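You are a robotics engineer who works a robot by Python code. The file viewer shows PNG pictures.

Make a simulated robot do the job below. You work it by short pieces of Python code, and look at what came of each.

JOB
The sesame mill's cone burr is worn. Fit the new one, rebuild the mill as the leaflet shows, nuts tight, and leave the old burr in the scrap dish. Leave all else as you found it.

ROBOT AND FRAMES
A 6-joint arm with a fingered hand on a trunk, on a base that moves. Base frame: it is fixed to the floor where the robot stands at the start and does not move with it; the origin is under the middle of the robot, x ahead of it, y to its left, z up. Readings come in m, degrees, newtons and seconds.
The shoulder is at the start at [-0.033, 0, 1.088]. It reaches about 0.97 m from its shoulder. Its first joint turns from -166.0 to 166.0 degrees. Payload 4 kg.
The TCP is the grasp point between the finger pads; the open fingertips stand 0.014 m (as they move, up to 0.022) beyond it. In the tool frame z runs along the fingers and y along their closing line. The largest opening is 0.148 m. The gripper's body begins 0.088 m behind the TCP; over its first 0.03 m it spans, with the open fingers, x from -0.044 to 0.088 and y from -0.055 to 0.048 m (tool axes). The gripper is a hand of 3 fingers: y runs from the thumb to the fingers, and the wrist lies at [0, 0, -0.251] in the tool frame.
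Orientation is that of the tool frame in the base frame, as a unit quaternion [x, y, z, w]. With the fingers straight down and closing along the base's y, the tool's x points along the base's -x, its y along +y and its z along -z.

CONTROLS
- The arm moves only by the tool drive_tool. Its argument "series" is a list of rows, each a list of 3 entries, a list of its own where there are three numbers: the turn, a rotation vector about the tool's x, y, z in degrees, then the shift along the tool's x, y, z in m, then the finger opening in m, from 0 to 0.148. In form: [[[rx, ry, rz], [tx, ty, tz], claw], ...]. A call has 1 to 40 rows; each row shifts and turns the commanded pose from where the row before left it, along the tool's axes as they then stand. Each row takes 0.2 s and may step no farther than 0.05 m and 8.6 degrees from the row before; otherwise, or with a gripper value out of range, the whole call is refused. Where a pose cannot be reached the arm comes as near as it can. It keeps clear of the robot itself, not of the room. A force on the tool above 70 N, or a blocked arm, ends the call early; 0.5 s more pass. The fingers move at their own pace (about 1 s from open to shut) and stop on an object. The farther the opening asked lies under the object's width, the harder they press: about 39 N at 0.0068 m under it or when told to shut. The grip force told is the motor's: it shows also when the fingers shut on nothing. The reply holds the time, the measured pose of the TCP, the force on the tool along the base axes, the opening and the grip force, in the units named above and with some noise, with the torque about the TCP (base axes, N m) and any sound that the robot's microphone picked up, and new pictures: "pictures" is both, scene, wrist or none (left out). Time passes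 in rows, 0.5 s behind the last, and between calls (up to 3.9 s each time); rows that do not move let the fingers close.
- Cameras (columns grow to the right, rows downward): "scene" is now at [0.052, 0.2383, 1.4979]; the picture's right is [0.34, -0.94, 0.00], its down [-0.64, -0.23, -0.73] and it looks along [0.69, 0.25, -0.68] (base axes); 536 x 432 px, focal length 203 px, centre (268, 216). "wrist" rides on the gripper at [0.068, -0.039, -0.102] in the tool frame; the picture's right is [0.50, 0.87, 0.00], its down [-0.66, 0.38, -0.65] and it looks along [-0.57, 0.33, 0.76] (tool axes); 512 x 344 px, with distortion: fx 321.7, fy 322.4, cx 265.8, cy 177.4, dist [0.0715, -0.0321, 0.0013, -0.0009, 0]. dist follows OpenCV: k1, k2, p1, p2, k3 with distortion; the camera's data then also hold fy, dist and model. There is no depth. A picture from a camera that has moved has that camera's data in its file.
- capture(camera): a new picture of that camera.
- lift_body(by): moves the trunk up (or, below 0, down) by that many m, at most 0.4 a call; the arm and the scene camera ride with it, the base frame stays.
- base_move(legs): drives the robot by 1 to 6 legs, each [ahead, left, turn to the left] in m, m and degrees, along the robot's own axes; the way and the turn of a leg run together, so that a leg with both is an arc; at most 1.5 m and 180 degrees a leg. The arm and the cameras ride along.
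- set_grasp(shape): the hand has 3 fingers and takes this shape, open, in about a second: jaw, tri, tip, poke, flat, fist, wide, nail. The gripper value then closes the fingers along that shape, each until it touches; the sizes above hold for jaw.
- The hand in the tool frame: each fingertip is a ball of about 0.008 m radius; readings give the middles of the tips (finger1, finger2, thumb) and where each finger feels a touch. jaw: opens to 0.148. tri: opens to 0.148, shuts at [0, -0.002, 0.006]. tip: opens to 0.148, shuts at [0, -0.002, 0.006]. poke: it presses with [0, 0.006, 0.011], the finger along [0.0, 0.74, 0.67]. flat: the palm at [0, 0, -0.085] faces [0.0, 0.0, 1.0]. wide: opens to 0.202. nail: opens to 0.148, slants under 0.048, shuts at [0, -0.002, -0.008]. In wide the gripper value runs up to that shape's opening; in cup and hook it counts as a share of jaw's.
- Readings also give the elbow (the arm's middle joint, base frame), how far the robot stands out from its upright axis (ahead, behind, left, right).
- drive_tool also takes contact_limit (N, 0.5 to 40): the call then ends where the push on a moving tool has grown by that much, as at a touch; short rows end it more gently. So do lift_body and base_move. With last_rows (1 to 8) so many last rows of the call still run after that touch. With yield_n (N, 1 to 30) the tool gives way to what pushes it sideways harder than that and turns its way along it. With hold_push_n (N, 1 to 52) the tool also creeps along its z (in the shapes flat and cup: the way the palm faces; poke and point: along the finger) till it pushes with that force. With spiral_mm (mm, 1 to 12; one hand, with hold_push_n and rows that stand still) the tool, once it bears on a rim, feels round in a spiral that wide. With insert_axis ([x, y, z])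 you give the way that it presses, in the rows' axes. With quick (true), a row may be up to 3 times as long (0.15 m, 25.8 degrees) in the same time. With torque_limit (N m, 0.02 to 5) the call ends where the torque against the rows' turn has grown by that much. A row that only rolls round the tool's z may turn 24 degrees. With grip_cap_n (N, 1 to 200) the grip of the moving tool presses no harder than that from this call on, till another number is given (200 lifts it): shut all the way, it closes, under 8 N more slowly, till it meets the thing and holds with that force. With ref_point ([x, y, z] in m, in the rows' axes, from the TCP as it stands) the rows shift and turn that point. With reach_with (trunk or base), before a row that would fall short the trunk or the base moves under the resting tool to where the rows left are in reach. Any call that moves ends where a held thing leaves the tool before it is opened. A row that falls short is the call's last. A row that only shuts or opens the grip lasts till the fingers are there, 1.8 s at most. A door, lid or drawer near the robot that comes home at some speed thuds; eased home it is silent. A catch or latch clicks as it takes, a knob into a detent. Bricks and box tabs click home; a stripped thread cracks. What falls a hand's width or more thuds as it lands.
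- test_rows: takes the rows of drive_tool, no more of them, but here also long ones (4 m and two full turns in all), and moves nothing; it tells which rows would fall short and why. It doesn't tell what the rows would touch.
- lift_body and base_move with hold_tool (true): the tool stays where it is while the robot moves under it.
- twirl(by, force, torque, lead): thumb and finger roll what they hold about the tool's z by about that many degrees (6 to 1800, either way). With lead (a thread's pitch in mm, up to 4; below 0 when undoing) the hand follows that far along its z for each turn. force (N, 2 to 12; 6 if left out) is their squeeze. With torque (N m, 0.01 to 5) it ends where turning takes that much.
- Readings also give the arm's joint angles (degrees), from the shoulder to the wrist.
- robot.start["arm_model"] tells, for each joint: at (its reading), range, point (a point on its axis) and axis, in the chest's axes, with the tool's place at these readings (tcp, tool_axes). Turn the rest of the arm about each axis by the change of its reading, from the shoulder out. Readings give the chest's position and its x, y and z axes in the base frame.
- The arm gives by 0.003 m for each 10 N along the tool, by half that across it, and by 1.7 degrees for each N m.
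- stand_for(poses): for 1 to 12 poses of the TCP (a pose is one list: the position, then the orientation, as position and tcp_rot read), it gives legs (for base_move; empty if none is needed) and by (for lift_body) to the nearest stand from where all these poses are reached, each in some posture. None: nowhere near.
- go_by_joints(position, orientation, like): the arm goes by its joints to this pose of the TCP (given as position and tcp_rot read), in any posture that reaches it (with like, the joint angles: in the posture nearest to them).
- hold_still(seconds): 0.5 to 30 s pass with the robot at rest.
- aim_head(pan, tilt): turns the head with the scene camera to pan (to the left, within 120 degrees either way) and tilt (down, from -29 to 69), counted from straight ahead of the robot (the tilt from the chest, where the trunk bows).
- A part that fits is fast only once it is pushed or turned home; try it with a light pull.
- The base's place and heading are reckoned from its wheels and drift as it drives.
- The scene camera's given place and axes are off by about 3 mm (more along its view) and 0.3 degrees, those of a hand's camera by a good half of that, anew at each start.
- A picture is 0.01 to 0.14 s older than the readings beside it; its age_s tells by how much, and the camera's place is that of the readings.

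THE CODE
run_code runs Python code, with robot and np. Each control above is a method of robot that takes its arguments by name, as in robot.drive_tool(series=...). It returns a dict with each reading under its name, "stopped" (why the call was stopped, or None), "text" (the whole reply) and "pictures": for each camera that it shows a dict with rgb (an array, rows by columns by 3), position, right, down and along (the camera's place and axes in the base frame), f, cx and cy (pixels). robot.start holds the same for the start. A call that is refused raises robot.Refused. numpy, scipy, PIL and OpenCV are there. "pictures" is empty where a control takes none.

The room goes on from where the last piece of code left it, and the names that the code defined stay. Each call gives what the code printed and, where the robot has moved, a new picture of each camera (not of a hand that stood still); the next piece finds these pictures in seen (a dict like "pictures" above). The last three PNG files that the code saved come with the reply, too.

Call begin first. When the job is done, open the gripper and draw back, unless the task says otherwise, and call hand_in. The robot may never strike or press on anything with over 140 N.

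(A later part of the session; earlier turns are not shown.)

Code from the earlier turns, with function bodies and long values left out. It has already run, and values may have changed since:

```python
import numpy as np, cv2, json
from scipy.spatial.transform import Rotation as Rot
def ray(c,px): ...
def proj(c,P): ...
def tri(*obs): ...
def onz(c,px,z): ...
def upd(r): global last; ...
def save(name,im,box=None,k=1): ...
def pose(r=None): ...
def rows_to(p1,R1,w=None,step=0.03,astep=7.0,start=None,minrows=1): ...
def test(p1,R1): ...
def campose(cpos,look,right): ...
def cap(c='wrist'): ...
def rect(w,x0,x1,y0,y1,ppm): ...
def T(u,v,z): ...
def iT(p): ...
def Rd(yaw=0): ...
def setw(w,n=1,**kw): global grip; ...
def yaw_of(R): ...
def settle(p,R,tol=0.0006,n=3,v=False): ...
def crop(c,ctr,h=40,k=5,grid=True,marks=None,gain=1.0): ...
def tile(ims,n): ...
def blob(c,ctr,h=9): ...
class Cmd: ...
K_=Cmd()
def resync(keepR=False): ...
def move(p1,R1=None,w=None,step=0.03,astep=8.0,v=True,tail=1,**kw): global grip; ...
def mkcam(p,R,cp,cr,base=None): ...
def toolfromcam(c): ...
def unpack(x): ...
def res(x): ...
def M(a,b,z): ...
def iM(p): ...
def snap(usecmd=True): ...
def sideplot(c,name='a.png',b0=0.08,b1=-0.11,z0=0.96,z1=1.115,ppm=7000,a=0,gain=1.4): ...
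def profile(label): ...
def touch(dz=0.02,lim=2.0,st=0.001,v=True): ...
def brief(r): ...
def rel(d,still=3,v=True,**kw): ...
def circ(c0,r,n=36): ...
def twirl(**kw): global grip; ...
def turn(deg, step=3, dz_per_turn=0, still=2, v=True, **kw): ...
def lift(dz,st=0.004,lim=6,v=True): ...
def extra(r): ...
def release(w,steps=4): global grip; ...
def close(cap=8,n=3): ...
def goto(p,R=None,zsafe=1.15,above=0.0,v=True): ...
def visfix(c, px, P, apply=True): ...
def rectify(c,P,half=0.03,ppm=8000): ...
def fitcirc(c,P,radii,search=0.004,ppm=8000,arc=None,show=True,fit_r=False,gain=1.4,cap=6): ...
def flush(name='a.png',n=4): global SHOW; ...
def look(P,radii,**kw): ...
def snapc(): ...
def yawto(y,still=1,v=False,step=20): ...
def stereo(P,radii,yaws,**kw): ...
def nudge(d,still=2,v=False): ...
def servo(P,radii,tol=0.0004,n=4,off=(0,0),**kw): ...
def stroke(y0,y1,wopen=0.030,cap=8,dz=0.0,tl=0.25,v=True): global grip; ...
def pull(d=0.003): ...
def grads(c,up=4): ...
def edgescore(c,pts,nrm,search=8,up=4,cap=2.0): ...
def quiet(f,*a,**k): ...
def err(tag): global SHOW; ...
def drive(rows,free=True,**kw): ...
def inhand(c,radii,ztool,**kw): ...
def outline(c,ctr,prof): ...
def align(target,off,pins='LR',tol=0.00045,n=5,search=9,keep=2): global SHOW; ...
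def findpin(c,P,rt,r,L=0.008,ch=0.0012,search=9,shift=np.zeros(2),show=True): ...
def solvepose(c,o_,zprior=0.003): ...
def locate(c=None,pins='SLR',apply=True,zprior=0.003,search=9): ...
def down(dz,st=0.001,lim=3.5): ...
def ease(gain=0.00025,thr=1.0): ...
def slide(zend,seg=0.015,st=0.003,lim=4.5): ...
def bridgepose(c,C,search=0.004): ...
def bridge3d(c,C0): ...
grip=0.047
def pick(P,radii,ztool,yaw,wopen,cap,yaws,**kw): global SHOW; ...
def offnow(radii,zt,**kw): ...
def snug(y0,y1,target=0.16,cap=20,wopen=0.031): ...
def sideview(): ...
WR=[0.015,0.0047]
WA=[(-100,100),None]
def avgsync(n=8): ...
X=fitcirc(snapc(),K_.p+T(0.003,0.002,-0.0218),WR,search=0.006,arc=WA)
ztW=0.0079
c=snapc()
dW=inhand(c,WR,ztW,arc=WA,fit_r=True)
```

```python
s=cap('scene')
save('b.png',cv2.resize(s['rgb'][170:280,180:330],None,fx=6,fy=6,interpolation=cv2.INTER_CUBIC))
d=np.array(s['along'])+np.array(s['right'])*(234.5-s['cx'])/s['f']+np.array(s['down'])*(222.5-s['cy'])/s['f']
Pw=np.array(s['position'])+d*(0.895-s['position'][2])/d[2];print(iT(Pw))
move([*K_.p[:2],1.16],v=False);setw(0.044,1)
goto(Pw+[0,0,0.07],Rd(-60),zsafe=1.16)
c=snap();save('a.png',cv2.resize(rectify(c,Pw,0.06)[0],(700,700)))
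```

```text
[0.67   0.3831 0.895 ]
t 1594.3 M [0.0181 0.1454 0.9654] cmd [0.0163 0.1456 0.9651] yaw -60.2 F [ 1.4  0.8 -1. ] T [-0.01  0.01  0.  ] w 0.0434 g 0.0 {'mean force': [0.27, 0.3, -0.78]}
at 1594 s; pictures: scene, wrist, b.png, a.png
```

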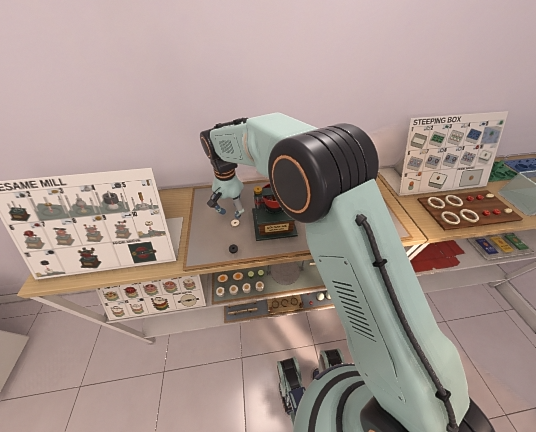

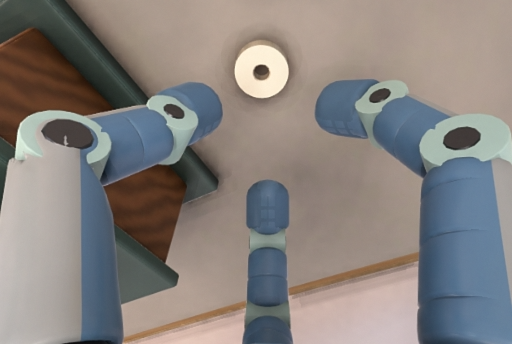

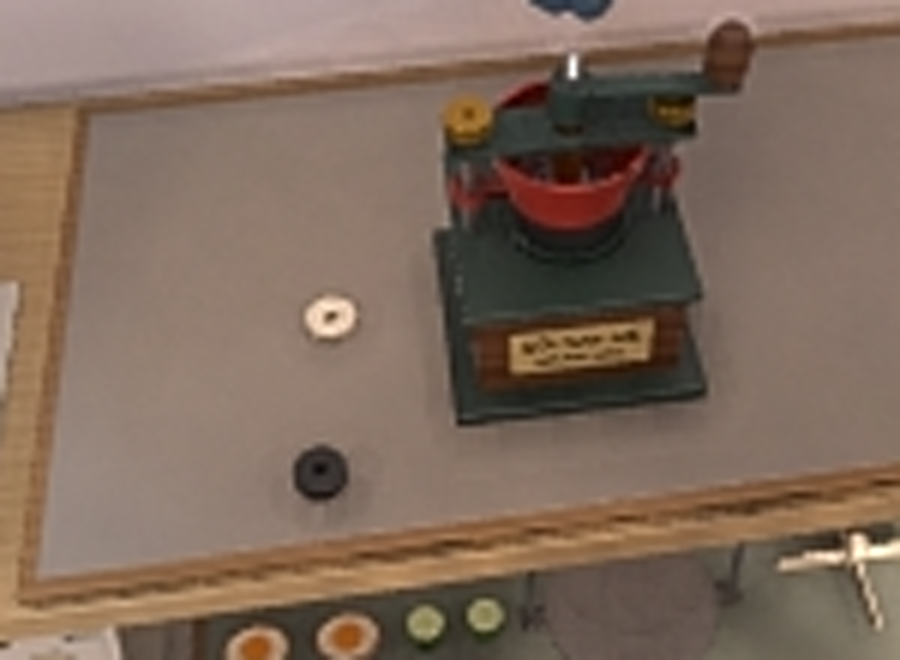

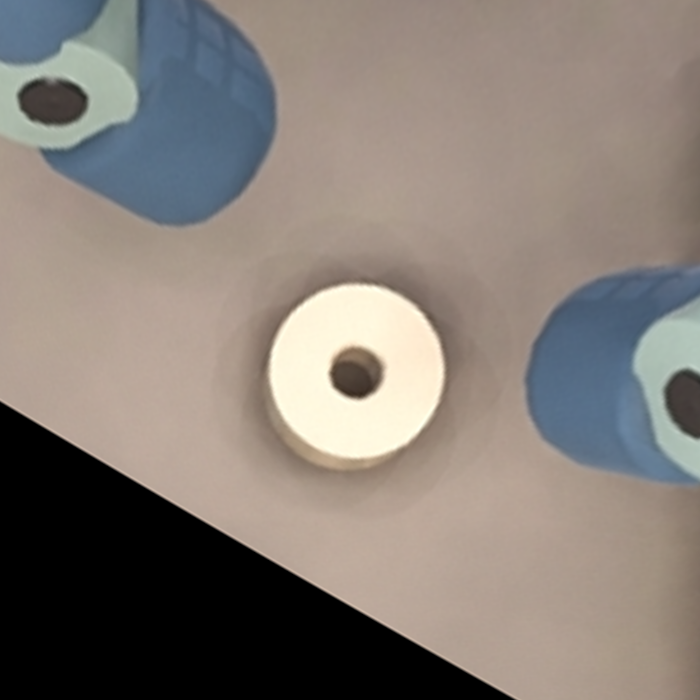

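```python
SHOW=[]
Xw=fitcirc(snap(),Pw+T(-0.004,-0.001,0),WR,search=0.006,arc=WA,fit_r=True);print(iT(Xw))
move([*K_.p[:2],1.17],v=False)
move(T(0.64,0.42,1.17),v=False)
r=upd(robot.set_grasp(shape='nail'));grip=0.148;brief(r)
ims=[]
for w in (0.06,0.048,0.040,0.030,0.025):
    r=setw(w,4,free=False);print(w,r['gripper_width'],r['fingertips'],iT(np.array(r['position'])))
    ims.append(snapc()['rgb'])
save('a.png',tile(ims,3))
```

```text
radius 0.0151 score 4.91
[0.6662 0.382  0.895 ]
t 1597.9 M [-0.0146  0.1808  1.1701] cmd [-0.0153  0.1813  1.17  ] yaw -60.2 F [-0.7 -0.2 -0.8] T [ 0.01  0.02 -0.02] w 0.1406 g 0.1  
0.06 0.0586 [[0.0318, 0.0185, -0.0006], [-0.0313, 0.0191, -0.0012], [-0.0002, -0.0381, -0.0006]] [0.6408 0.4193 1.1701]
0.048 0.0485 [[0.0277, 0.0156, -0.0098], [-0.0285, 0.0143, -0.0095], [0.0006, -0.0324, -0.0089]] [0.6408 0.4193 1.1701]
0.04 0.0392 [[0.0243, 0.0137, -0.0079], [-0.0242, 0.0148, -0.0086], [0.0005, -0.0277, -0.0076]] [0.6408 0.4193 1.1702]
0.03 0.0297 [[0.0194, 0.0108, -0.0084], [-0.0201, 0.0101, -0.0082], [-0.001, -0.0235, -0.0078]] [0.6408 0.4193 1.1701]
0.025 0.0232 [[0.0171, 0.0093, -0.0077], [-0.0167, 0.0103, -0.0089], [0.0006, -0.0201, -0.0079]] [0.6408 0.4193 1.1702]
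at 1606 s; pictures: scene, wrist, a.png
```

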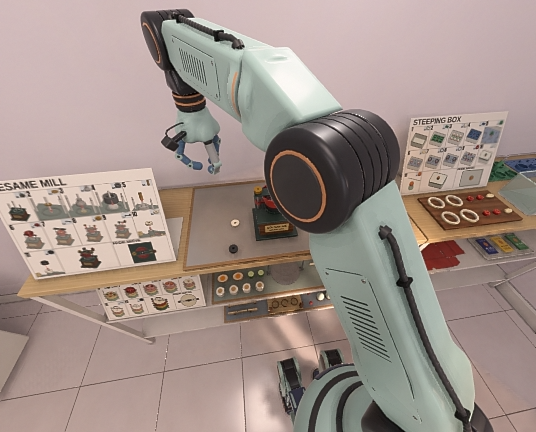

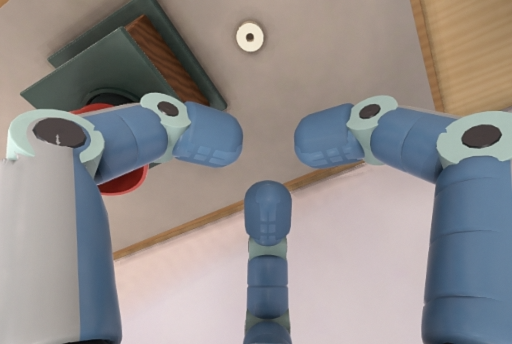

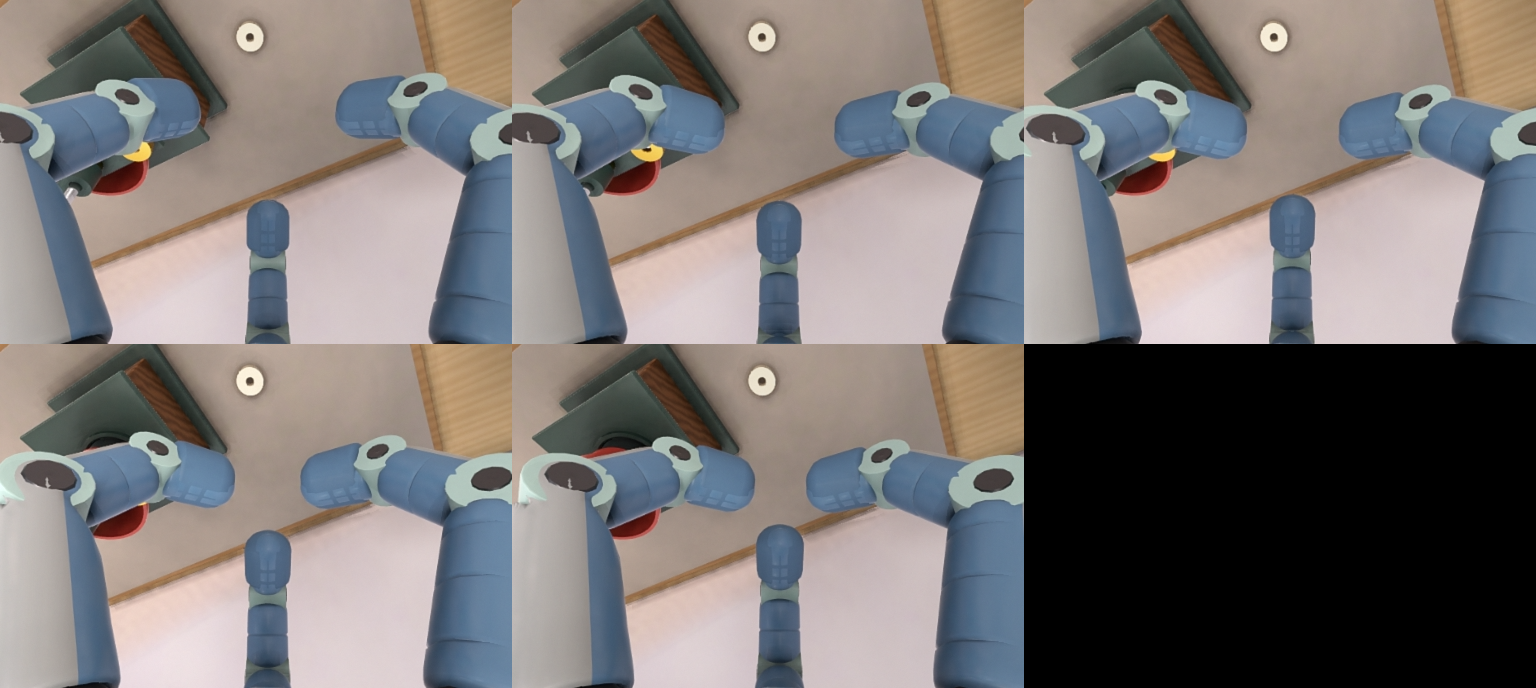

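```python
setw(0.042,2)
move([Xw[0],Xw[1],1.10],v=False,tail=0)
move([Xw[0],Xw[1],0.915],step=0.015,tail=3)
avgsync(6)
SHOW=[]
X=stereo(Xw,WR,(-75,-45),arc=WA,search=0.006);yawto(-60);print(iT(X))
move([X[0],X[1],0.900],step=0.003,tail=2,contact_limit=3)
e=servo(X,WR,tol=0.0006,n=3,arc=WA)
down(0.006,st=0.001,lim=2.5)
e=servo(np.array([*K_.p[:2],X[2]]),WR,tol=0.0006,n=3,arc=WA)
SHOW=SHOW[-3:];flush()
```

```text
t 1611.1 M [0.0144 0.1463 0.9153] cmd [0.0123 0.1446 0.915 ] yaw -60.2 F [0.1 0.2 0. ] T [0.   0.01 0.01] w 0.0411 g 0.0 {'mean force': [-0.35, 0.09, -0.25]} 
sync: dp [2.  1.7 0.4] dR [ 0.03  0.09 -0.12]
seen at [0.0157 0.1446 0.8937] res [0.0002, 0.0002] rel. to tool [ 0.0014 -0.0018 -0.0218]
[0.6698 0.3821 0.8937]
t 1617.0 M [0.0147 0.1428 0.8997] cmd [0.0156 0.1444 0.9   ] yaw -60.0 F [-0.7  1.   0.1] T [-0.   -0.01 -0.02] w 0.0411 g 0.1 {'mean force': [-0.57, -0.45, -0.14]} 
 offset mm [0.65 0.63]
 offset mm [ 0.44 -0.31]
t 1619.9 M [0.0131 0.1452 0.8933] cmd [0.0161 0.1449 0.894 ] yaw -60.0 F [ 0.7 -0.7  0. ] T [-0.02  0.04 -0.02] w 0.0411 g 0.0 {'mean force': [0.28, 0.27, -0.16]} 
 offset mm [ 0.88 -0.31]
 offset mm [-0.  1.]
 offset mm [-1.25  0.06]
at 1621 s; pictures: scene, wrist, a.png
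```

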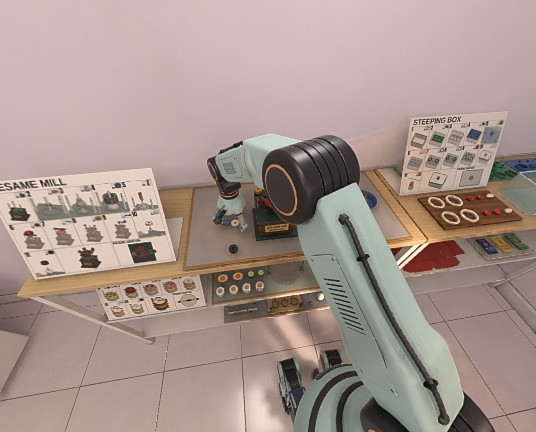

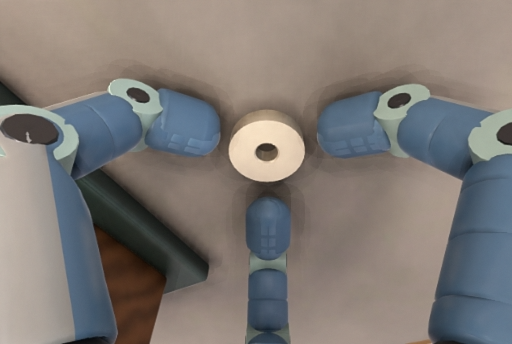

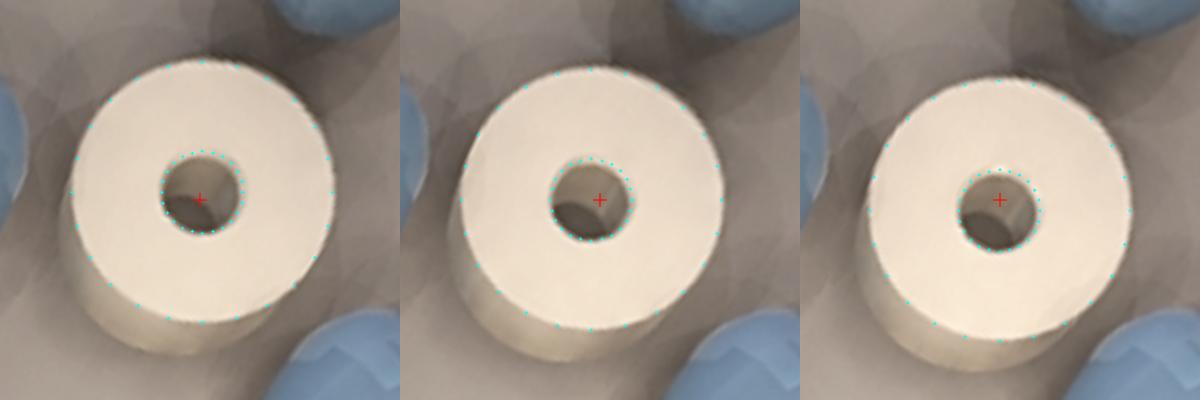

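```python
nudge([-0.0007,0])
r=drive([[[0,0,0],[0,0,0],grip]]*8,free=False,hold_push_n=3);brief(r);print(r['text'].split('\n')[-1])
if r.get('mean force',r['contact_force'])[2]<1.5:
    r=drive([[[0,0,0],[0,0,0],grip]]*6,free=False,hold_push_n=3);brief(r)
if r['contact_force'][2]>1.2 or r.get('mean force',[0,0,0])[2]>1.5:
    grip=0.0
    r=drive([[[0,0,0],[0,0,0],0.0]]*4,free=False,hold_push_n=3,grip_cap_n=5);brief(r);print(r['fingertips'])
c=snapc();save('b.png',cv2.resize(c['rgb'],None,fx=2,fy=2))
```

```text
t 1623.8 M [0.015 0.143 0.888] cmd [0.015 0.143 0.888] yaw -60.0 F [-0.1 -0.2  3.7] T [ 0.   -0.02  0.01] w 0.0412 g 0.1 {'mean force': [0.21, -0.05, 0.95], 'touch': [[0.022, 0.0105, -0.0001], [-0.0223, 0.0111, 0.0005], [-0.0003, -0.029, 0.0006]]} 
head pan, tilt: [-10.0, 49.9]
t 1625.5 M [0.0152 0.1428 0.888 ] cmd [0.0152 0.1428 0.888 ] yaw -60.0 F [ 0.4 -0.6  5.1] T [ 0.04 -0.03 -0.01] w 0.0412 g 0.1 {'mean force': [0.3, 0.24, 3.27], 'touch': [[0.0223, 0.0119, 0.0001], [-0.0212, 0.0115, -0.0005], None]} 
t 1626.8 M [0.0147 0.1445 0.8876] cmd [0.0147 0.1445 0.8876] yaw -60.0 F [-0.2  0.1  1.5] T [-0.01  0.01 -0.01] w 0.0271 g 5.0 {'mean force': [0.17, 0.13, 3.17], 'touch': [[0.0144, 0.0083, -0.0074], [-0.0117, 0.0084, -0.0079], [0.0006, -0.0168, -0.007]]} 
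[[0.0183, 0.0103, -0.0094], [-0.0169, 0.008, -0.0093], [-0.0009, -0.0221, -0.0094]]
at 1627 s; pictures: scene, wrist, b.png
```

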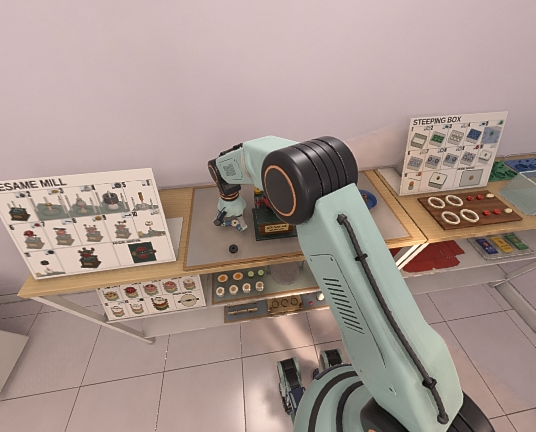

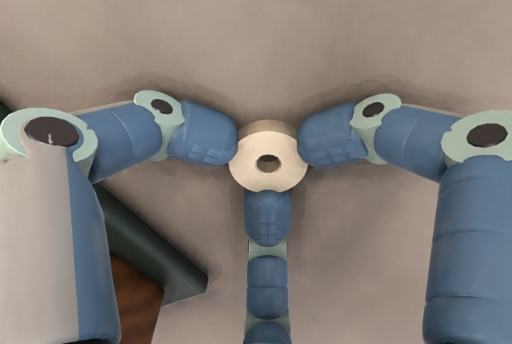

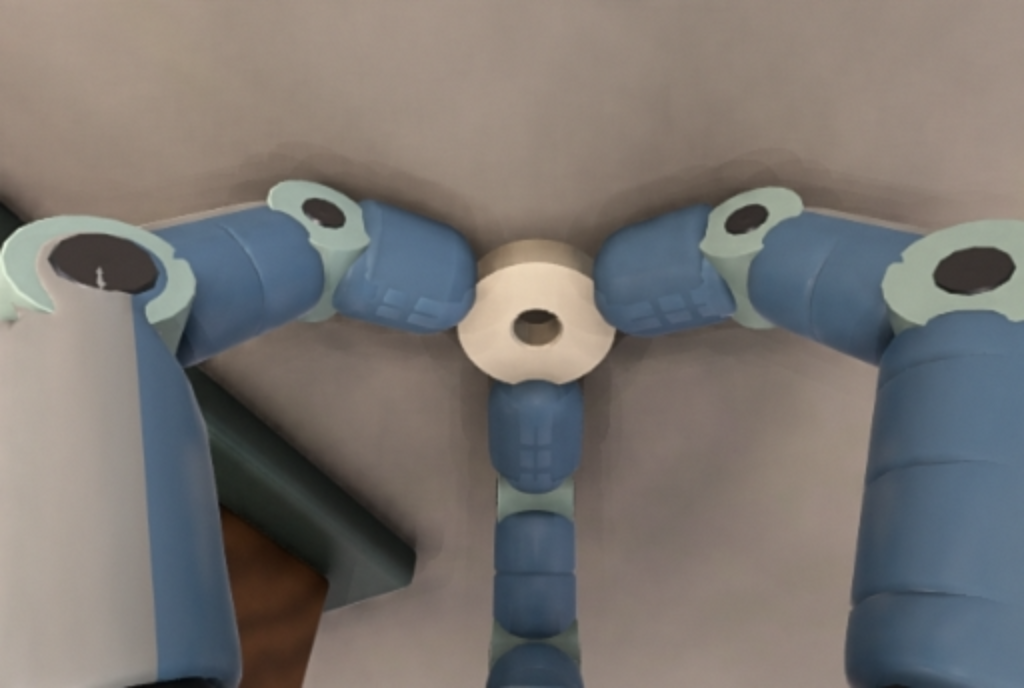

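```python
ztW=K_.p[2]-X[2];print('zt',ztW)
r=drive([[[0,0,0],[0,0,-0.006],0.0]]*2+[[[0,0,0],[0,0,0],0.0]]*2);brief(r)
SHOW=[]
for i in range(4):
    c=snapc();d=inhand(c,WR,ztW,arc=WA,fit_r=True)
    r=drive([[[0,0,0],[0,0,0],0.0]]*10,free=False);print(r['gripper_width'],r['grip_force'],r.get('touch'),r['fingertips'],r['stopped'])
    if r['stopped']: break
flush()
```

```text
zt -0.006123230595943885
t 1627.8 M [0.0145 0.1449 0.8985] cmd [0.0146 0.1447 0.899 ] yaw -60.0 F [-0.4  0.3 -0.2] T [-0.02  0.01  0.01] w 0.0259 g 5.0 {'mean force': [0.06, -0.33, 0.49], 'touch': [[0.0118, 0.0069, -0.0086], [-0.0113, 0.0081, -0.0094], [0.0018, -0.0146, -0.0088]]} 
radius 0.0154 score 4.42
in hand (u,v) mm [-0.44  0.25]
0.0259 4.8 [[0.0114, 0.0067, -0.0091], [-0.0106, 0.0084, -0.0097], [0.0018, -0.0149, -0.0086]] [[0.018, 0.0104, -0.0078], [-0.0169, 0.008, -0.0093], [-0.0004, -0.0211, -0.0093]] None
radius 0.0154 score 4.36
in hand (u,v) mm [-0.5   0.25]
0.0256 5.3 [[0.0124, 0.007, -0.009], [-0.011, 0.0072, -0.008], [0.0022, -0.0155, -0.0088]] [[0.0173, 0.0102, -0.0095], [-0.017, 0.0088, -0.0085], [-0.0004, -0.0211, -0.0093]] None
radius 0.0154 score 4.45
in hand (u,v) mm [-0.56  0.19]
0.0255 4.9 [[0.0121, 0.0072, -0.009], [-0.0112, 0.0076, -0.0081], [0.0029, -0.0158, -0.0098]] [[0.0173, 0.0102, -0.0095], [-0.017, 0.0088, -0.0085], [-0.0004, -0.0211, -0.0093]] None
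radius 0.0153 score 4.35
in hand (u,v) mm [-0.56  0.12]
0.0254 5.0 [[0.0117, 0.0073, -0.0094], [-0.0115, 0.007, -0.0079], [0.0021, -0.0152, -0.009]] [[0.0173, 0.0102, -0.0095], [-0.017, 0.0088, -0.0085], [-0.0004, -0.0211, -0.0093]] None
at 1636 s; pictures: scene, wrist, a.png
```

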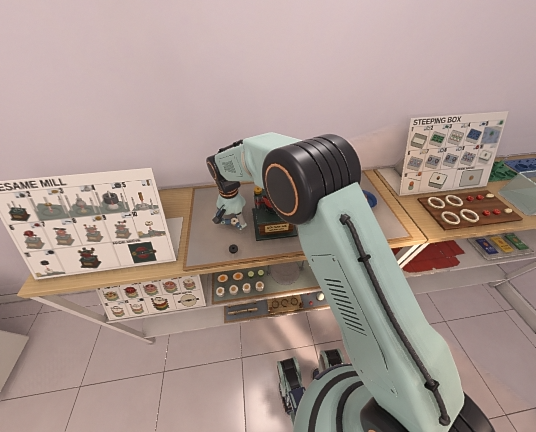

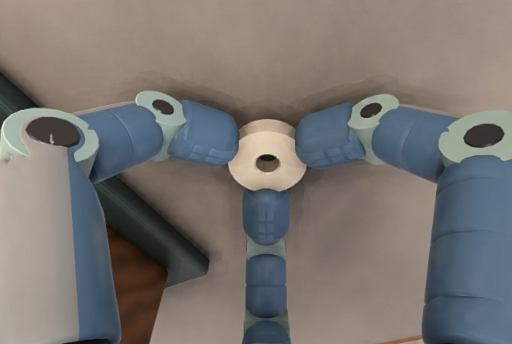

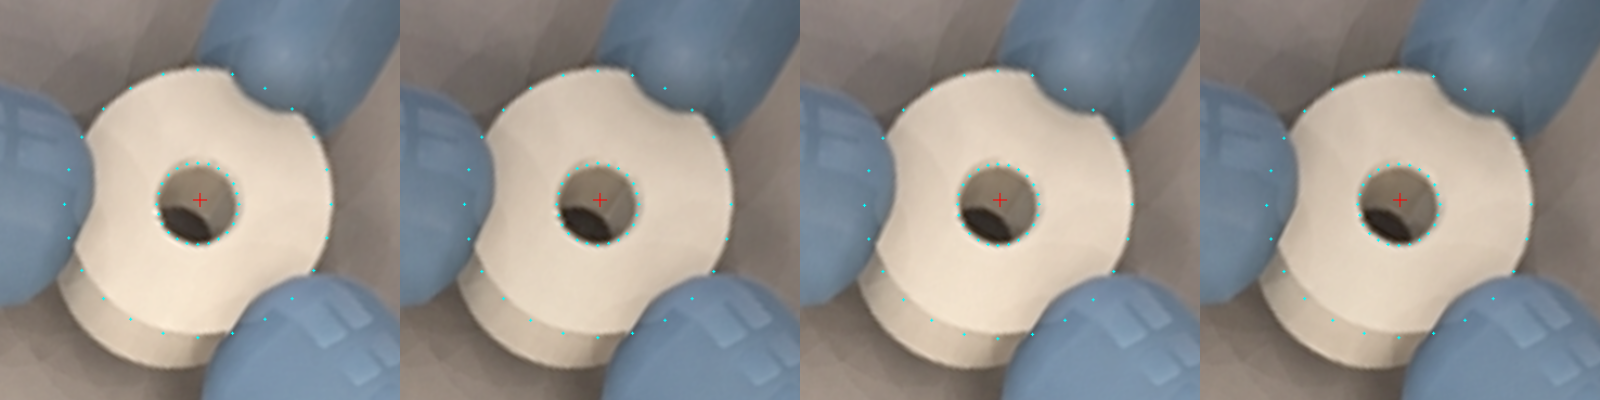

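```python
SHOW=[];ztW=-0.0085
for i in range(4):
    c=snapc();d=inhand(c,WR,ztW,arc=WA,fit_r=True)
    r=drive([[[0,0,0],[0,0,0],0.0]]*20,free=False);print(r['clock'],r['gripper_width'],r['grip_force'],r.get('touch'),r['stopped'])
    if r['stopped']: break
c=snapc();d=inhand(c,WR,ztW,arc=WA,fit_r=True)
flush()
```

```text
radius 0.0149 score 4.2
in hand (u,v) mm [-2.37  1.19]
1640.3 0.025 4.9 [[0.0127, 0.0071, -0.0077], [-0.0109, 0.0069, -0.0074], [0.0015, -0.0167, -0.0083]] None
radius 0.015 score 4.32
in hand (u,v) mm [-2.56  1.31]
1644.4 0.0253 4.9 [[0.0122, 0.0067, -0.0082], [-0.0114, 0.0065, -0.0077], [0.0021, -0.0164, -0.0076]] None
radius 0.015 score 4.17
in hand (u,v) mm [-2.44  1.25]
1648.5 0.0255 4.7 [[0.0118, 0.0072, -0.0085], [-0.011, 0.0072, -0.0093], [0.0021, -0.0158, -0.0091]] None
radius 0.015 score 4.23
in hand (u,v) mm [-2.5   1.06]
1652.6 0.025 5.4 [[0.0131, 0.0063, -0.0079], [-0.0111, 0.0064, -0.0085], [0.0022, -0.0165, -0.0081]] None
radius 0.015 score 4.26
in hand (u,v) mm [-2.69  1.25]
at 1653 s; pictures: scene, wrist, a.png
```

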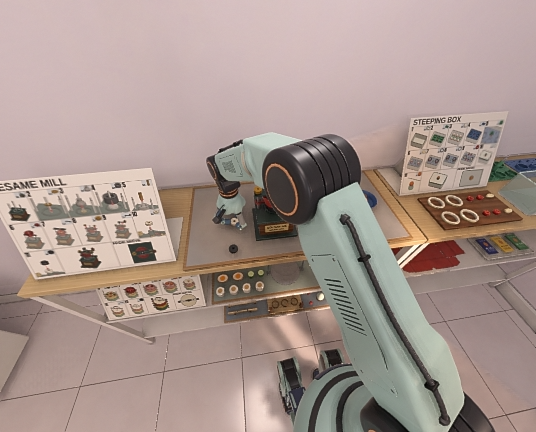

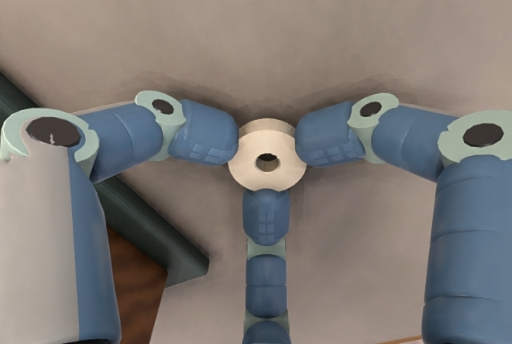

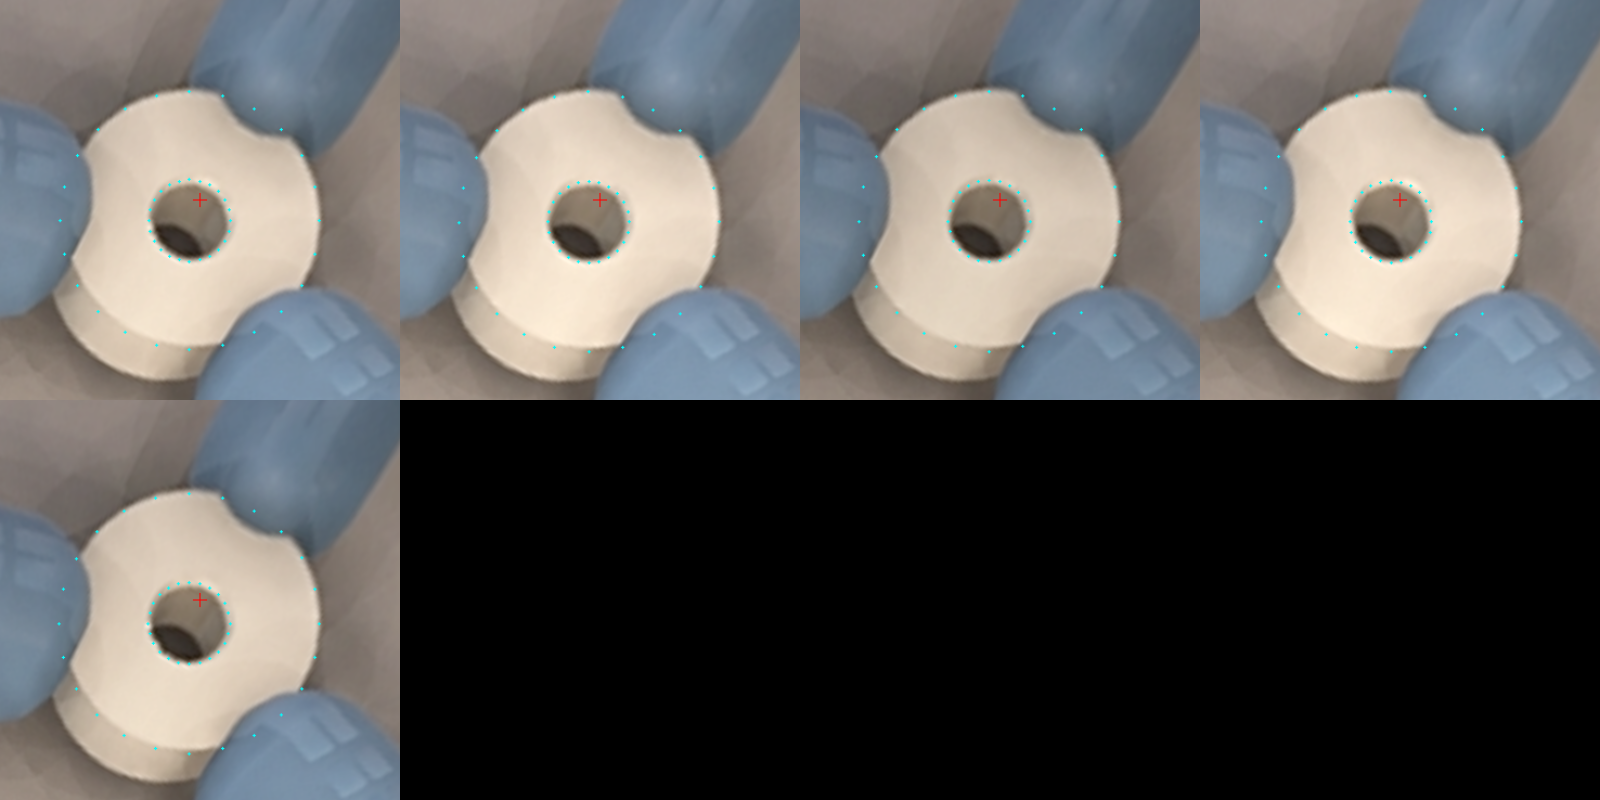

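```python
down(K_.p[2]-0.8875,st=0.002,lim=2.5)
release(0.042)
lift(0.02,st=0.005,lim=5)
SHOW=[]
Xw=fitcirc(snapc(),np.array([*K_.p[:2],0.8945]),WR,search=0.005,arc=WA,fit_r=True);print('washer',iT(Xw))
BR=[0.015,0.0047];BA=[(-100,100),None]
Pn=T(0.555,0.395,0.899)
move([*K_.p[:2],0.93],v=False);move(Pn+[0,0,0.03],step=0.015,tail=3)
Xn=fitcirc(snapc(),Pn,BR,search=0.008,arc=BA,fit_r=True);print('nut',iT(Xn))
move(Xn+[0,0,0.016],step=0.005,tail=3)
Xn=stereo(Xn,BR,(-85,-35),arc=BA);yawto(-60);print('nut',iT(Xn))
flush()
```

```text
t 1655.2 M [0.0147 0.1435 0.8873] cmd [0.0146 0.1447 0.8873] yaw -60.0 F [ 0.4 -0.2  1.5] T [0. 0. 0.] w 0.0255 g 5.3 {'mean force': [0.04, -0.02, 1.07], 'touch': [[0.0118, 0.0072, -0.0081], [-0.0102, 0.0069, -0.0088], [0.0007, -0.0174, -0.0073]]} 
   STOPPED: stopped in row 6: the force on the tool changed by as much as was aske {}
t 1657.2 M [0.0147 0.1435 0.8873] cmd [0.0146 0.1447 0.8873] yaw -60.0 F [0.7 0.6 0.6] T [-0.01  0.   -0.01] w 0.0409 g 0.0 {'mean force': [0.0, -0.21, 0.46]} 
t 1658.6 M [0.0151 0.1436 0.9077] cmd [0.0147 0.1443 0.9074] yaw -60.0 F [1.3 0.6 0.7] T [-0.03 -0.   -0.01] w 0.0407 g 0.1 {'mean force': [-0.11, -0.09, -0.04]} 
radius 0.0151 score 4.72
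washer [0.6672 0.3827 0.8945]
t 1661.6 M [-0.0969  0.1528  0.9283] cmd [-0.099   0.1534  0.9289] yaw -60.0 F [-0.1  0.6  0.1] T [-0.01  0.01 -0.01] w 0.0407 g 0.0 {'mean force': [-0.45, 0.15, -0.22]} 
radius 0.0154 score 3.25
nut [0.5547 0.3951 0.899 ]
t 1662.9 M [-0.0989  0.1535  0.9143] cmd [-0.0997  0.1536  0.9149] yaw -60.0 F [-0.1 -0.5 -0.4] T [ 0.02 -0.01  0.01] w 0.0407 g 0.1 {'mean force': [-0.14, 0.02, -0.02]} 
seen at [-0.0983  0.154   0.8988] res [0.0001, 0.0001] rel. to tool [ 0.0014  0.0003 -0.0161]
nut [0.5562 0.3954 0.8988]
at 1665 s; pictures: scene, wrist, a.png
```

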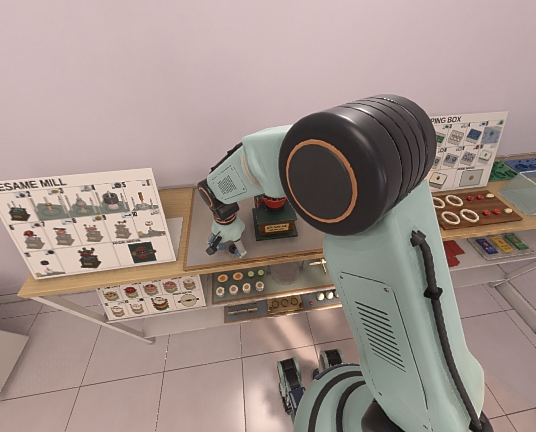

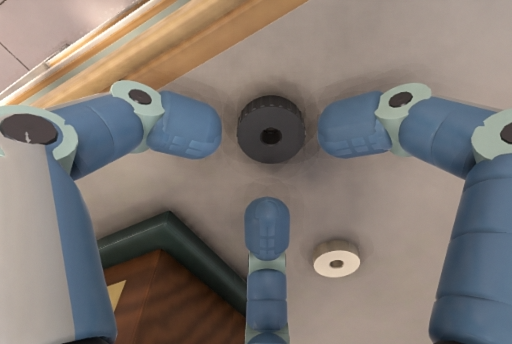

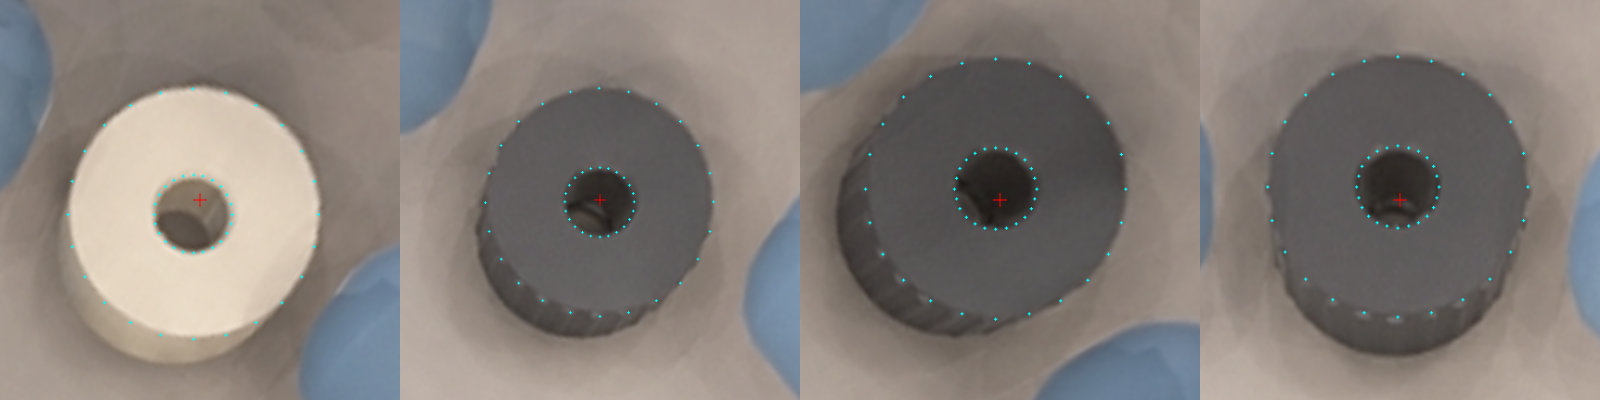

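```python
SHOW=[]
move([*K_.p[:2],0.925],v=False,tail=0);move([Xw[0],Xw[1],0.925],step=0.015,v=False);move([Xw[0],Xw[1],0.902],step=0.005,tail=2,contact_limit=3)
Pw=np.array([*K_.p[:2],0.8948])
e=servo(Pw,WR,tol=0.0007,n=3,arc=WA)
down(K_.p[2]-0.892,st=0.002,lim=2.5)
r=drive([[[0,0,0],[0,0,0],grip]]*10,free=False,hold_push_n=4);brief(r)
assert r['contact_force'][2]>1.5
grip=0.0
r=drive([[[0,0,0],[0,0,0],0.0]]*3,free=False,hold_push_n=4,grip_cap_n=5);brief(r)
r=drive([[[0,0,0],[0,0,-0.007],0.0]]*3+[[[0,0,0],[0,0,0],0.0]]*2);brief(r)
ztW=-0.0073
d=inhand(snapc(),WR,ztW,arc=WA);d[2]=0
assert r['gripper_width']>0.022 and not r['stopped']
r=move([Xn[0]-d[0],Xn[1]-d[1],0.909],step=0.015,tail=3)
assert r['gripper_width']>0.022 and not r['stopped']
c=snapc();d=inhand(c,WR,ztW,arc=WA)
Y=fitcirc(c,np.array([*K_.p[:2],0.8988-0.009]),[0.015],arc=[(115,245)],search=0.005);print('nut lower rim rel. washer',iT(Y-K_.p-d)*1000)
SHOW=SHOW[-3:];flush()
```

```text
t 1669.7 M [0.0121 0.1434 0.903 ] cmd [0.0129 0.1449 0.9021] yaw -60.2 F [-0.2  0.2 -0.3] T [0.03 0.04 0.01] w 0.0407 g 0.0 {'mean force': [0.25, -0.12, -0.23]} 
 offset mm [0.5 0.5]
 offset mm [0.31 0.56]
t 1672.4 M [0.012  0.1449 0.8919] cmd [0.0134 0.1452 0.8922] yaw -60.2 F [0.  0.  0.4] T [ 0.04 -0.01  0.04] w 0.0407 g 0.0 {'mean force': [0.19, 0.2, -0.18]} 
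t 1674.8 M [0.0131 0.1436 0.8886] cmd [0.0131 0.1436 0.8886] yaw -60.2 F [-2.1  1.   5.7] T [ 0.01  0.03 -0.01] w 0.0412 g 0.0 {'mean force': [-0.17, -0.11, 2.58], 'touch': [[0.0212, 0.0128, -0.0012], [-0.0216, 0.0098, -0.0004], [0.0002, -0.0288, 0.0008]]} 
t 1675.9 M [0.0135 0.1449 0.8863] cmd [0.0135 0.1449 0.8863] yaw -60.2 F [-1.1 -0.9  1.2] T [-0.02  0.05  0.01] w 0.0271 g 4.6 {'mean force': [-0.05, 0.04, 3.95], 'touch': [[0.0124, 0.0068, -0.0075], [-0.012, 0.0083, -0.0076], [0.001, -0.0178, -0.0068]]} 
t 1677.0 M [0.0129 0.1424 0.9078] cmd [0.0132 0.1436 0.9075] yaw -60.2 F [-0.1  0.4  0. ] T [0.01 0.02 0.01] w 0.0265 g 5.2 {'mean force': [0.07, 0.17, 0.09], 'touch': [[0.0118, 0.0074, -0.0093], [-0.0121, 0.0073, -0.0095], [0.0, -0.0167, -0.0091]]} 
in hand (u,v) mm [-0.69 -0.37]
t 1679.3 M [-0.0982  0.1568  0.9095] cmd [-0.0978  0.1552  0.9092] yaw -60.2 F [-0.3  0.1 -0.2] T [ 0.03 -0.01 -0.01] w 0.0264 g 5.0 {'mean force': [-0.15, -0.11, 0.01], 'touch': [[0.012, 0.0073, -0.0089], [-0.0122, 0.0085, -0.0086], [0.0005, -0.0158, -0.0086]]} 
in hand (u,v) mm [-0.62 -0.37]
nut lower rim rel. washer [  1.1875  -2.125  -26.6667]
at 1679 s; pictures: scene, wrist, a.png
```

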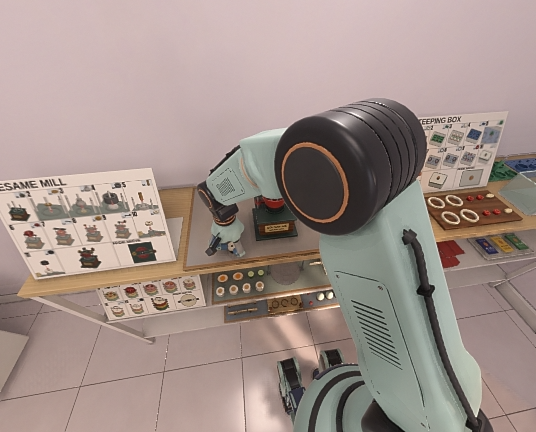

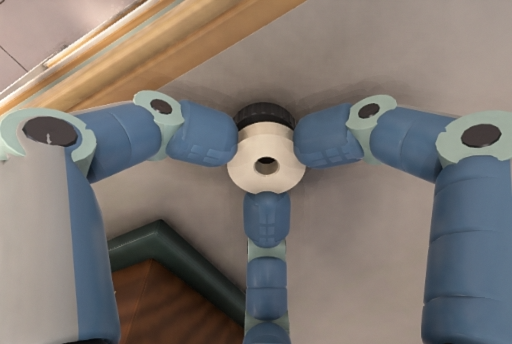

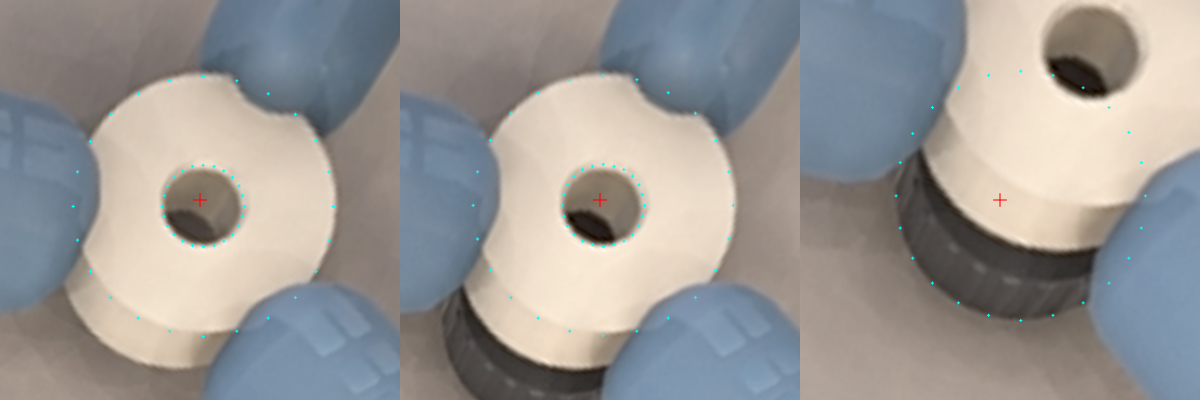

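```python
SHOW=[]
nudge([0.0007,-0.0017])
down(K_.p[2]-0.8985,st=0.001,lim=1.8)
release(0.042)
lift(0.02,st=0.004,lim=4)
c=snapc();Xw=fitcirc(c,np.array([*K_.p[:2],0.9078]),WR,search=0.005,arc=WA,fit_r=True);print('washer',iT(Xw))
Y=fitcirc(c,np.array([*K_.p[:2],0.8898]),[0.015],arc=[(115,245)],search=0.005);print('nut',iT(Y))
flush()
```

```text
t 1683.5 M [-0.0965  0.1538  0.8997] cmd [-0.0971  0.1535  0.8997] yaw -60.2 F [1.  0.7 1. ] T [ 0.01  0.01 -0.01] w 0.0255 g 4.7 {'mean force': [-0.01, 0.06, 1.33], 'touch': [[0.0121, 0.0062, -0.0081], [-0.0119, 0.007, -0.0075], [0.0015, -0.0153, -0.0084]]} 
   STOPPED: stopped in row 11: the force on the tool changed by as much as was ask {}
t 1685.5 M [-0.0965  0.1538  0.8994] cmd [-0.0971  0.1535  0.8997] yaw -60.2 F [1.1 0.2 0.3] T [ 0.    0.   -0.04] w 0.0402 g 0.0 {'mean force': [0.05, 0.04, 0.4]} 
t 1687.1 M [-0.0976  0.155   0.9201] cmd [-0.0972  0.1539  0.9198] yaw -60.2 F [ 0.1 -0.3  0. ] T [-0.   -0.04  0.03] w 0.0402 g 0.0 {'mean force': [0.06, -0.02, 0.27]} 
radius 0.0151 score 4.8
washer [0.5563 0.3941 0.9078]
nut [0.5608 0.3914 0.8898]
at 1687 s; pictures: scene, wrist, a.png
```

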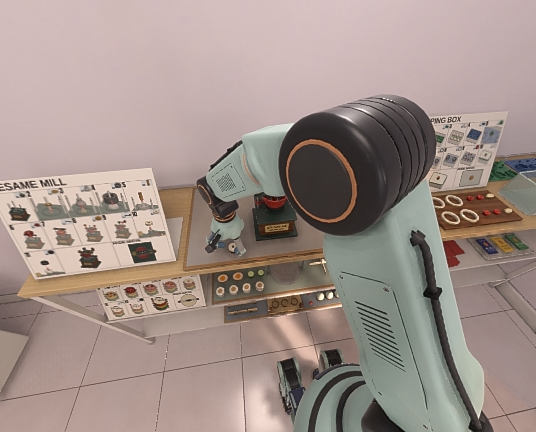

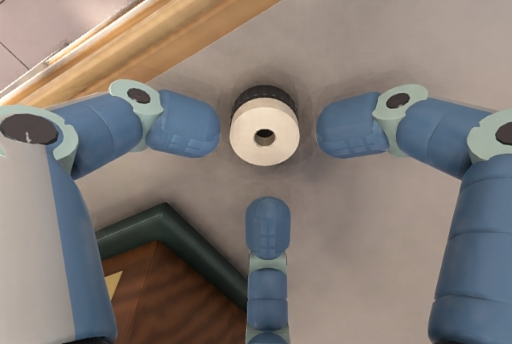

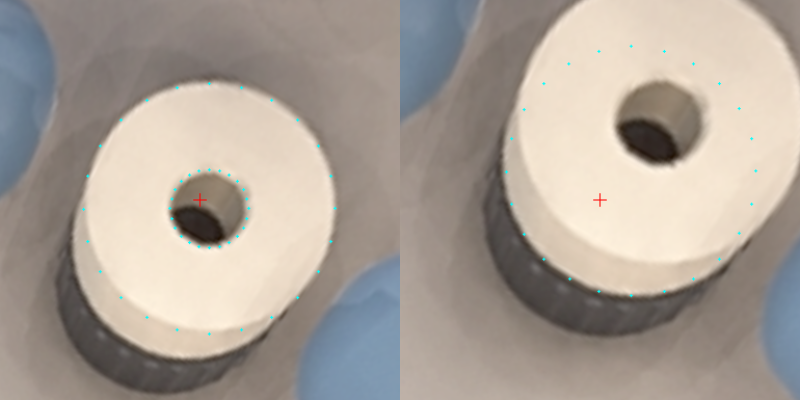

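```python
move([*K_.p[:2],1.15],step=0.02,v=False)
r=upd(robot.set_grasp(shape='tip'));grip=0.148
setw(0.044,2)
move(Xw+[0,0,0.02],step=0.02,tail=3)
avgsync(5)
SHOW=[]
X=stereo(Xw,WR,(-85,-35),arc=WA,search=0.005);yawto(-60);print(iT(X))
move(X+[0,0,0.008],step=0.003,tail=2,contact_limit=2.5)
e=servo(X,WR,tol=0.0007,n=3,arc=WA)
move([*K_.p[:2],X[2]+0.003],step=0.002,tail=2,contact_limit=2.5)
e=servo(np.array([*K_.p[:2],X[2]]),WR,tol=0.0006,n=3,arc=WA,fit_r=True)
ztW=K_.p[2]-X[2];print(ztW)
SHOW=SHOW[-3:];flush()
```

```text
t 1696.5 M [-0.0967  0.1536  0.93  ] cmd [-0.098   0.1529  0.9282] yaw -60.2 F [ 1.1 -0.  -0.2] T [ 0.01  0.04 -0.03] w 0.0434 g 0.1 {'mean force': [0.36, -0.01, -0.26]} 
sync: dp [1.3 0.7 2. ] dR [ 0.02 -0.05 -0.09]
seen at [-0.0987  0.1545  0.9104] res [0.0001, 0.0001] rel. to tool [-0.0019  0.001  -0.0198]
[0.5559 0.3959 0.9104]
t 1702.3 M [-0.0993  0.1548  0.9159] cmd [-0.0988  0.1545  0.918 ] yaw -59.8 F [ 0.6  1.1 -0.7] T [0.01 0.01 0.  ] w 0.0434 g 0.0 {'mean force': [-0.28, -0.47, -0.01]} 
 offset mm [ 0.79 -0.81]
 offset mm [-0.69  0.69]
 offset mm [-0.31  0.94]
t 1704.9 M [-0.0989  0.1535  0.9126] cmd [-0.0987  0.1544  0.9134] yaw -59.8 F [ 0.5 -0.2  1.1] T [0.03 0.01 0.01] w 0.0434 g 0.0 {'mean force': [0.0, -0.06, -0.15]} 
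radius 0.0149 score 4.79
 offset mm [0.13 0.75]
radius 0.0149 score 4.84
 offset mm [-0.   -0.25]
0.0029999999999998916
at 1706 s; pictures: scene, wrist, a.png
```

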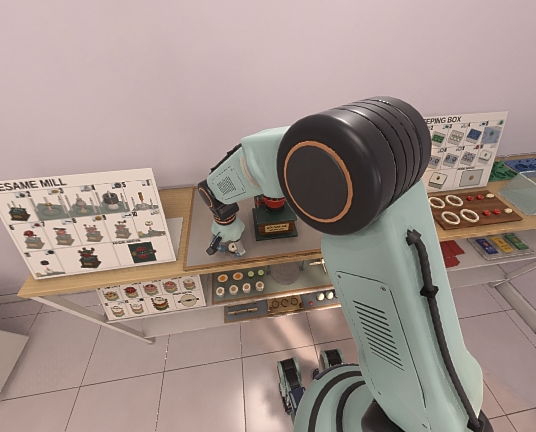

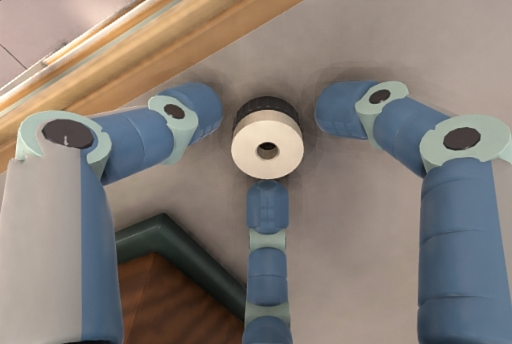

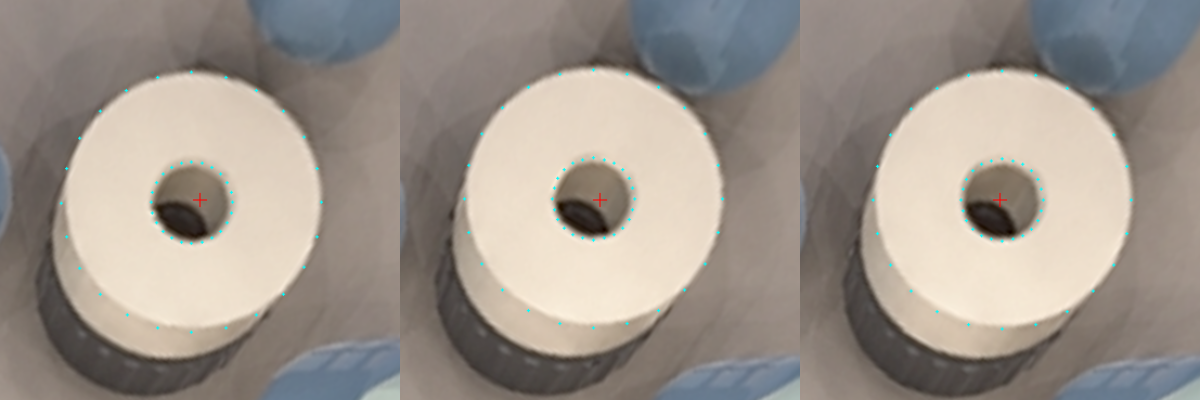

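```python
SHOW=[]
nudge([0,0,-0.0016]);ztW=0.0029
e=servo(K_.p-[0,0,ztW],WR,tol=0.0007,n=2,arc=WA,fit_r=True)
close(6,4)
r=lift(0.015,st=0.003,lim=5)
for i in range(3):
    c=snapc();d=inhand(c,WR,ztW,arc=WA,fit_r=True)
    r=drive([[[0,0,0],[0,0,0],0.0]]*20,free=False);print(r['clock'],r['gripper_width'],r['grip_force'],r.get('touch'),r['stopped'])
    if r['stopped']: break
c=snapc();d=inhand(c,WR,ztW,arc=WA,fit_r=True)
SHOW=SHOW[-4:];flush()
```

```text
radius 0.0152 score 5.0
 offset mm [ 1.31 -0.88]
radius 0.0152 score 4.91
 offset mm [0.44 0.25]
t 1708.8 M [-0.0986  0.1525  0.9105] cmd [-0.0974  0.1544  0.9118] yaw -59.8 F [-0.2 -0.4  0.4] T [ 0.01 -0.01 -0.01] w 0.0251 g 5.9 {'mean force': [-0.13, 0.14, 0.21], 'touch': [[0.0129, 0.0071, 0.0054], [-0.0121, 0.0082, 0.0063], [0.0012, -0.0145, 0.0068]]} 
t 1710.4 M [-0.0979  0.1533  0.9231] cmd [-0.0975  0.1542  0.9263] yaw -59.8 F [ 0.2 -0.1  0.3] T [ 0.02  0.05 -0.01] w 0.0251 g 6.5 {'mean force': [0.1, 0.24, -0.25], 'touch': [[0.0126, 0.0067, 0.0065], [-0.011, 0.0083, 0.006], [0.0019, -0.0151, 0.0063]]} 
radius 0.0153 score 4.67
in hand (u,v) mm [0.06 0.69]
1714.5 0.0252 6.4 [[0.0126, 0.0079, 0.0058], [-0.011, 0.0079, 0.0058], [0.0022, -0.0134, 0.005]] None
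radius 0.0152 score 4.72
in hand (u,v) mm [0.56 1.06]
1718.6 0.0242 6.0 [[0.0125, 0.009, 0.0064], [-0.0115, 0.008, 0.0061], [0.0015, -0.014, 0.0059]] None
radius 0.0152 score 4.6
in hand (u,v) mm [0.31 1.31]
1722.7 0.0246 6.4 [[0.0129, 0.0079, 0.0066], [-0.0116, 0.008, 0.0064], [0.0019, -0.0147, 0.0062]] None
radius 0.0153 score 4.67
in hand (u,v) mm [0.56 1.25]
at 1723 s; pictures: scene, wrist, a.png
```

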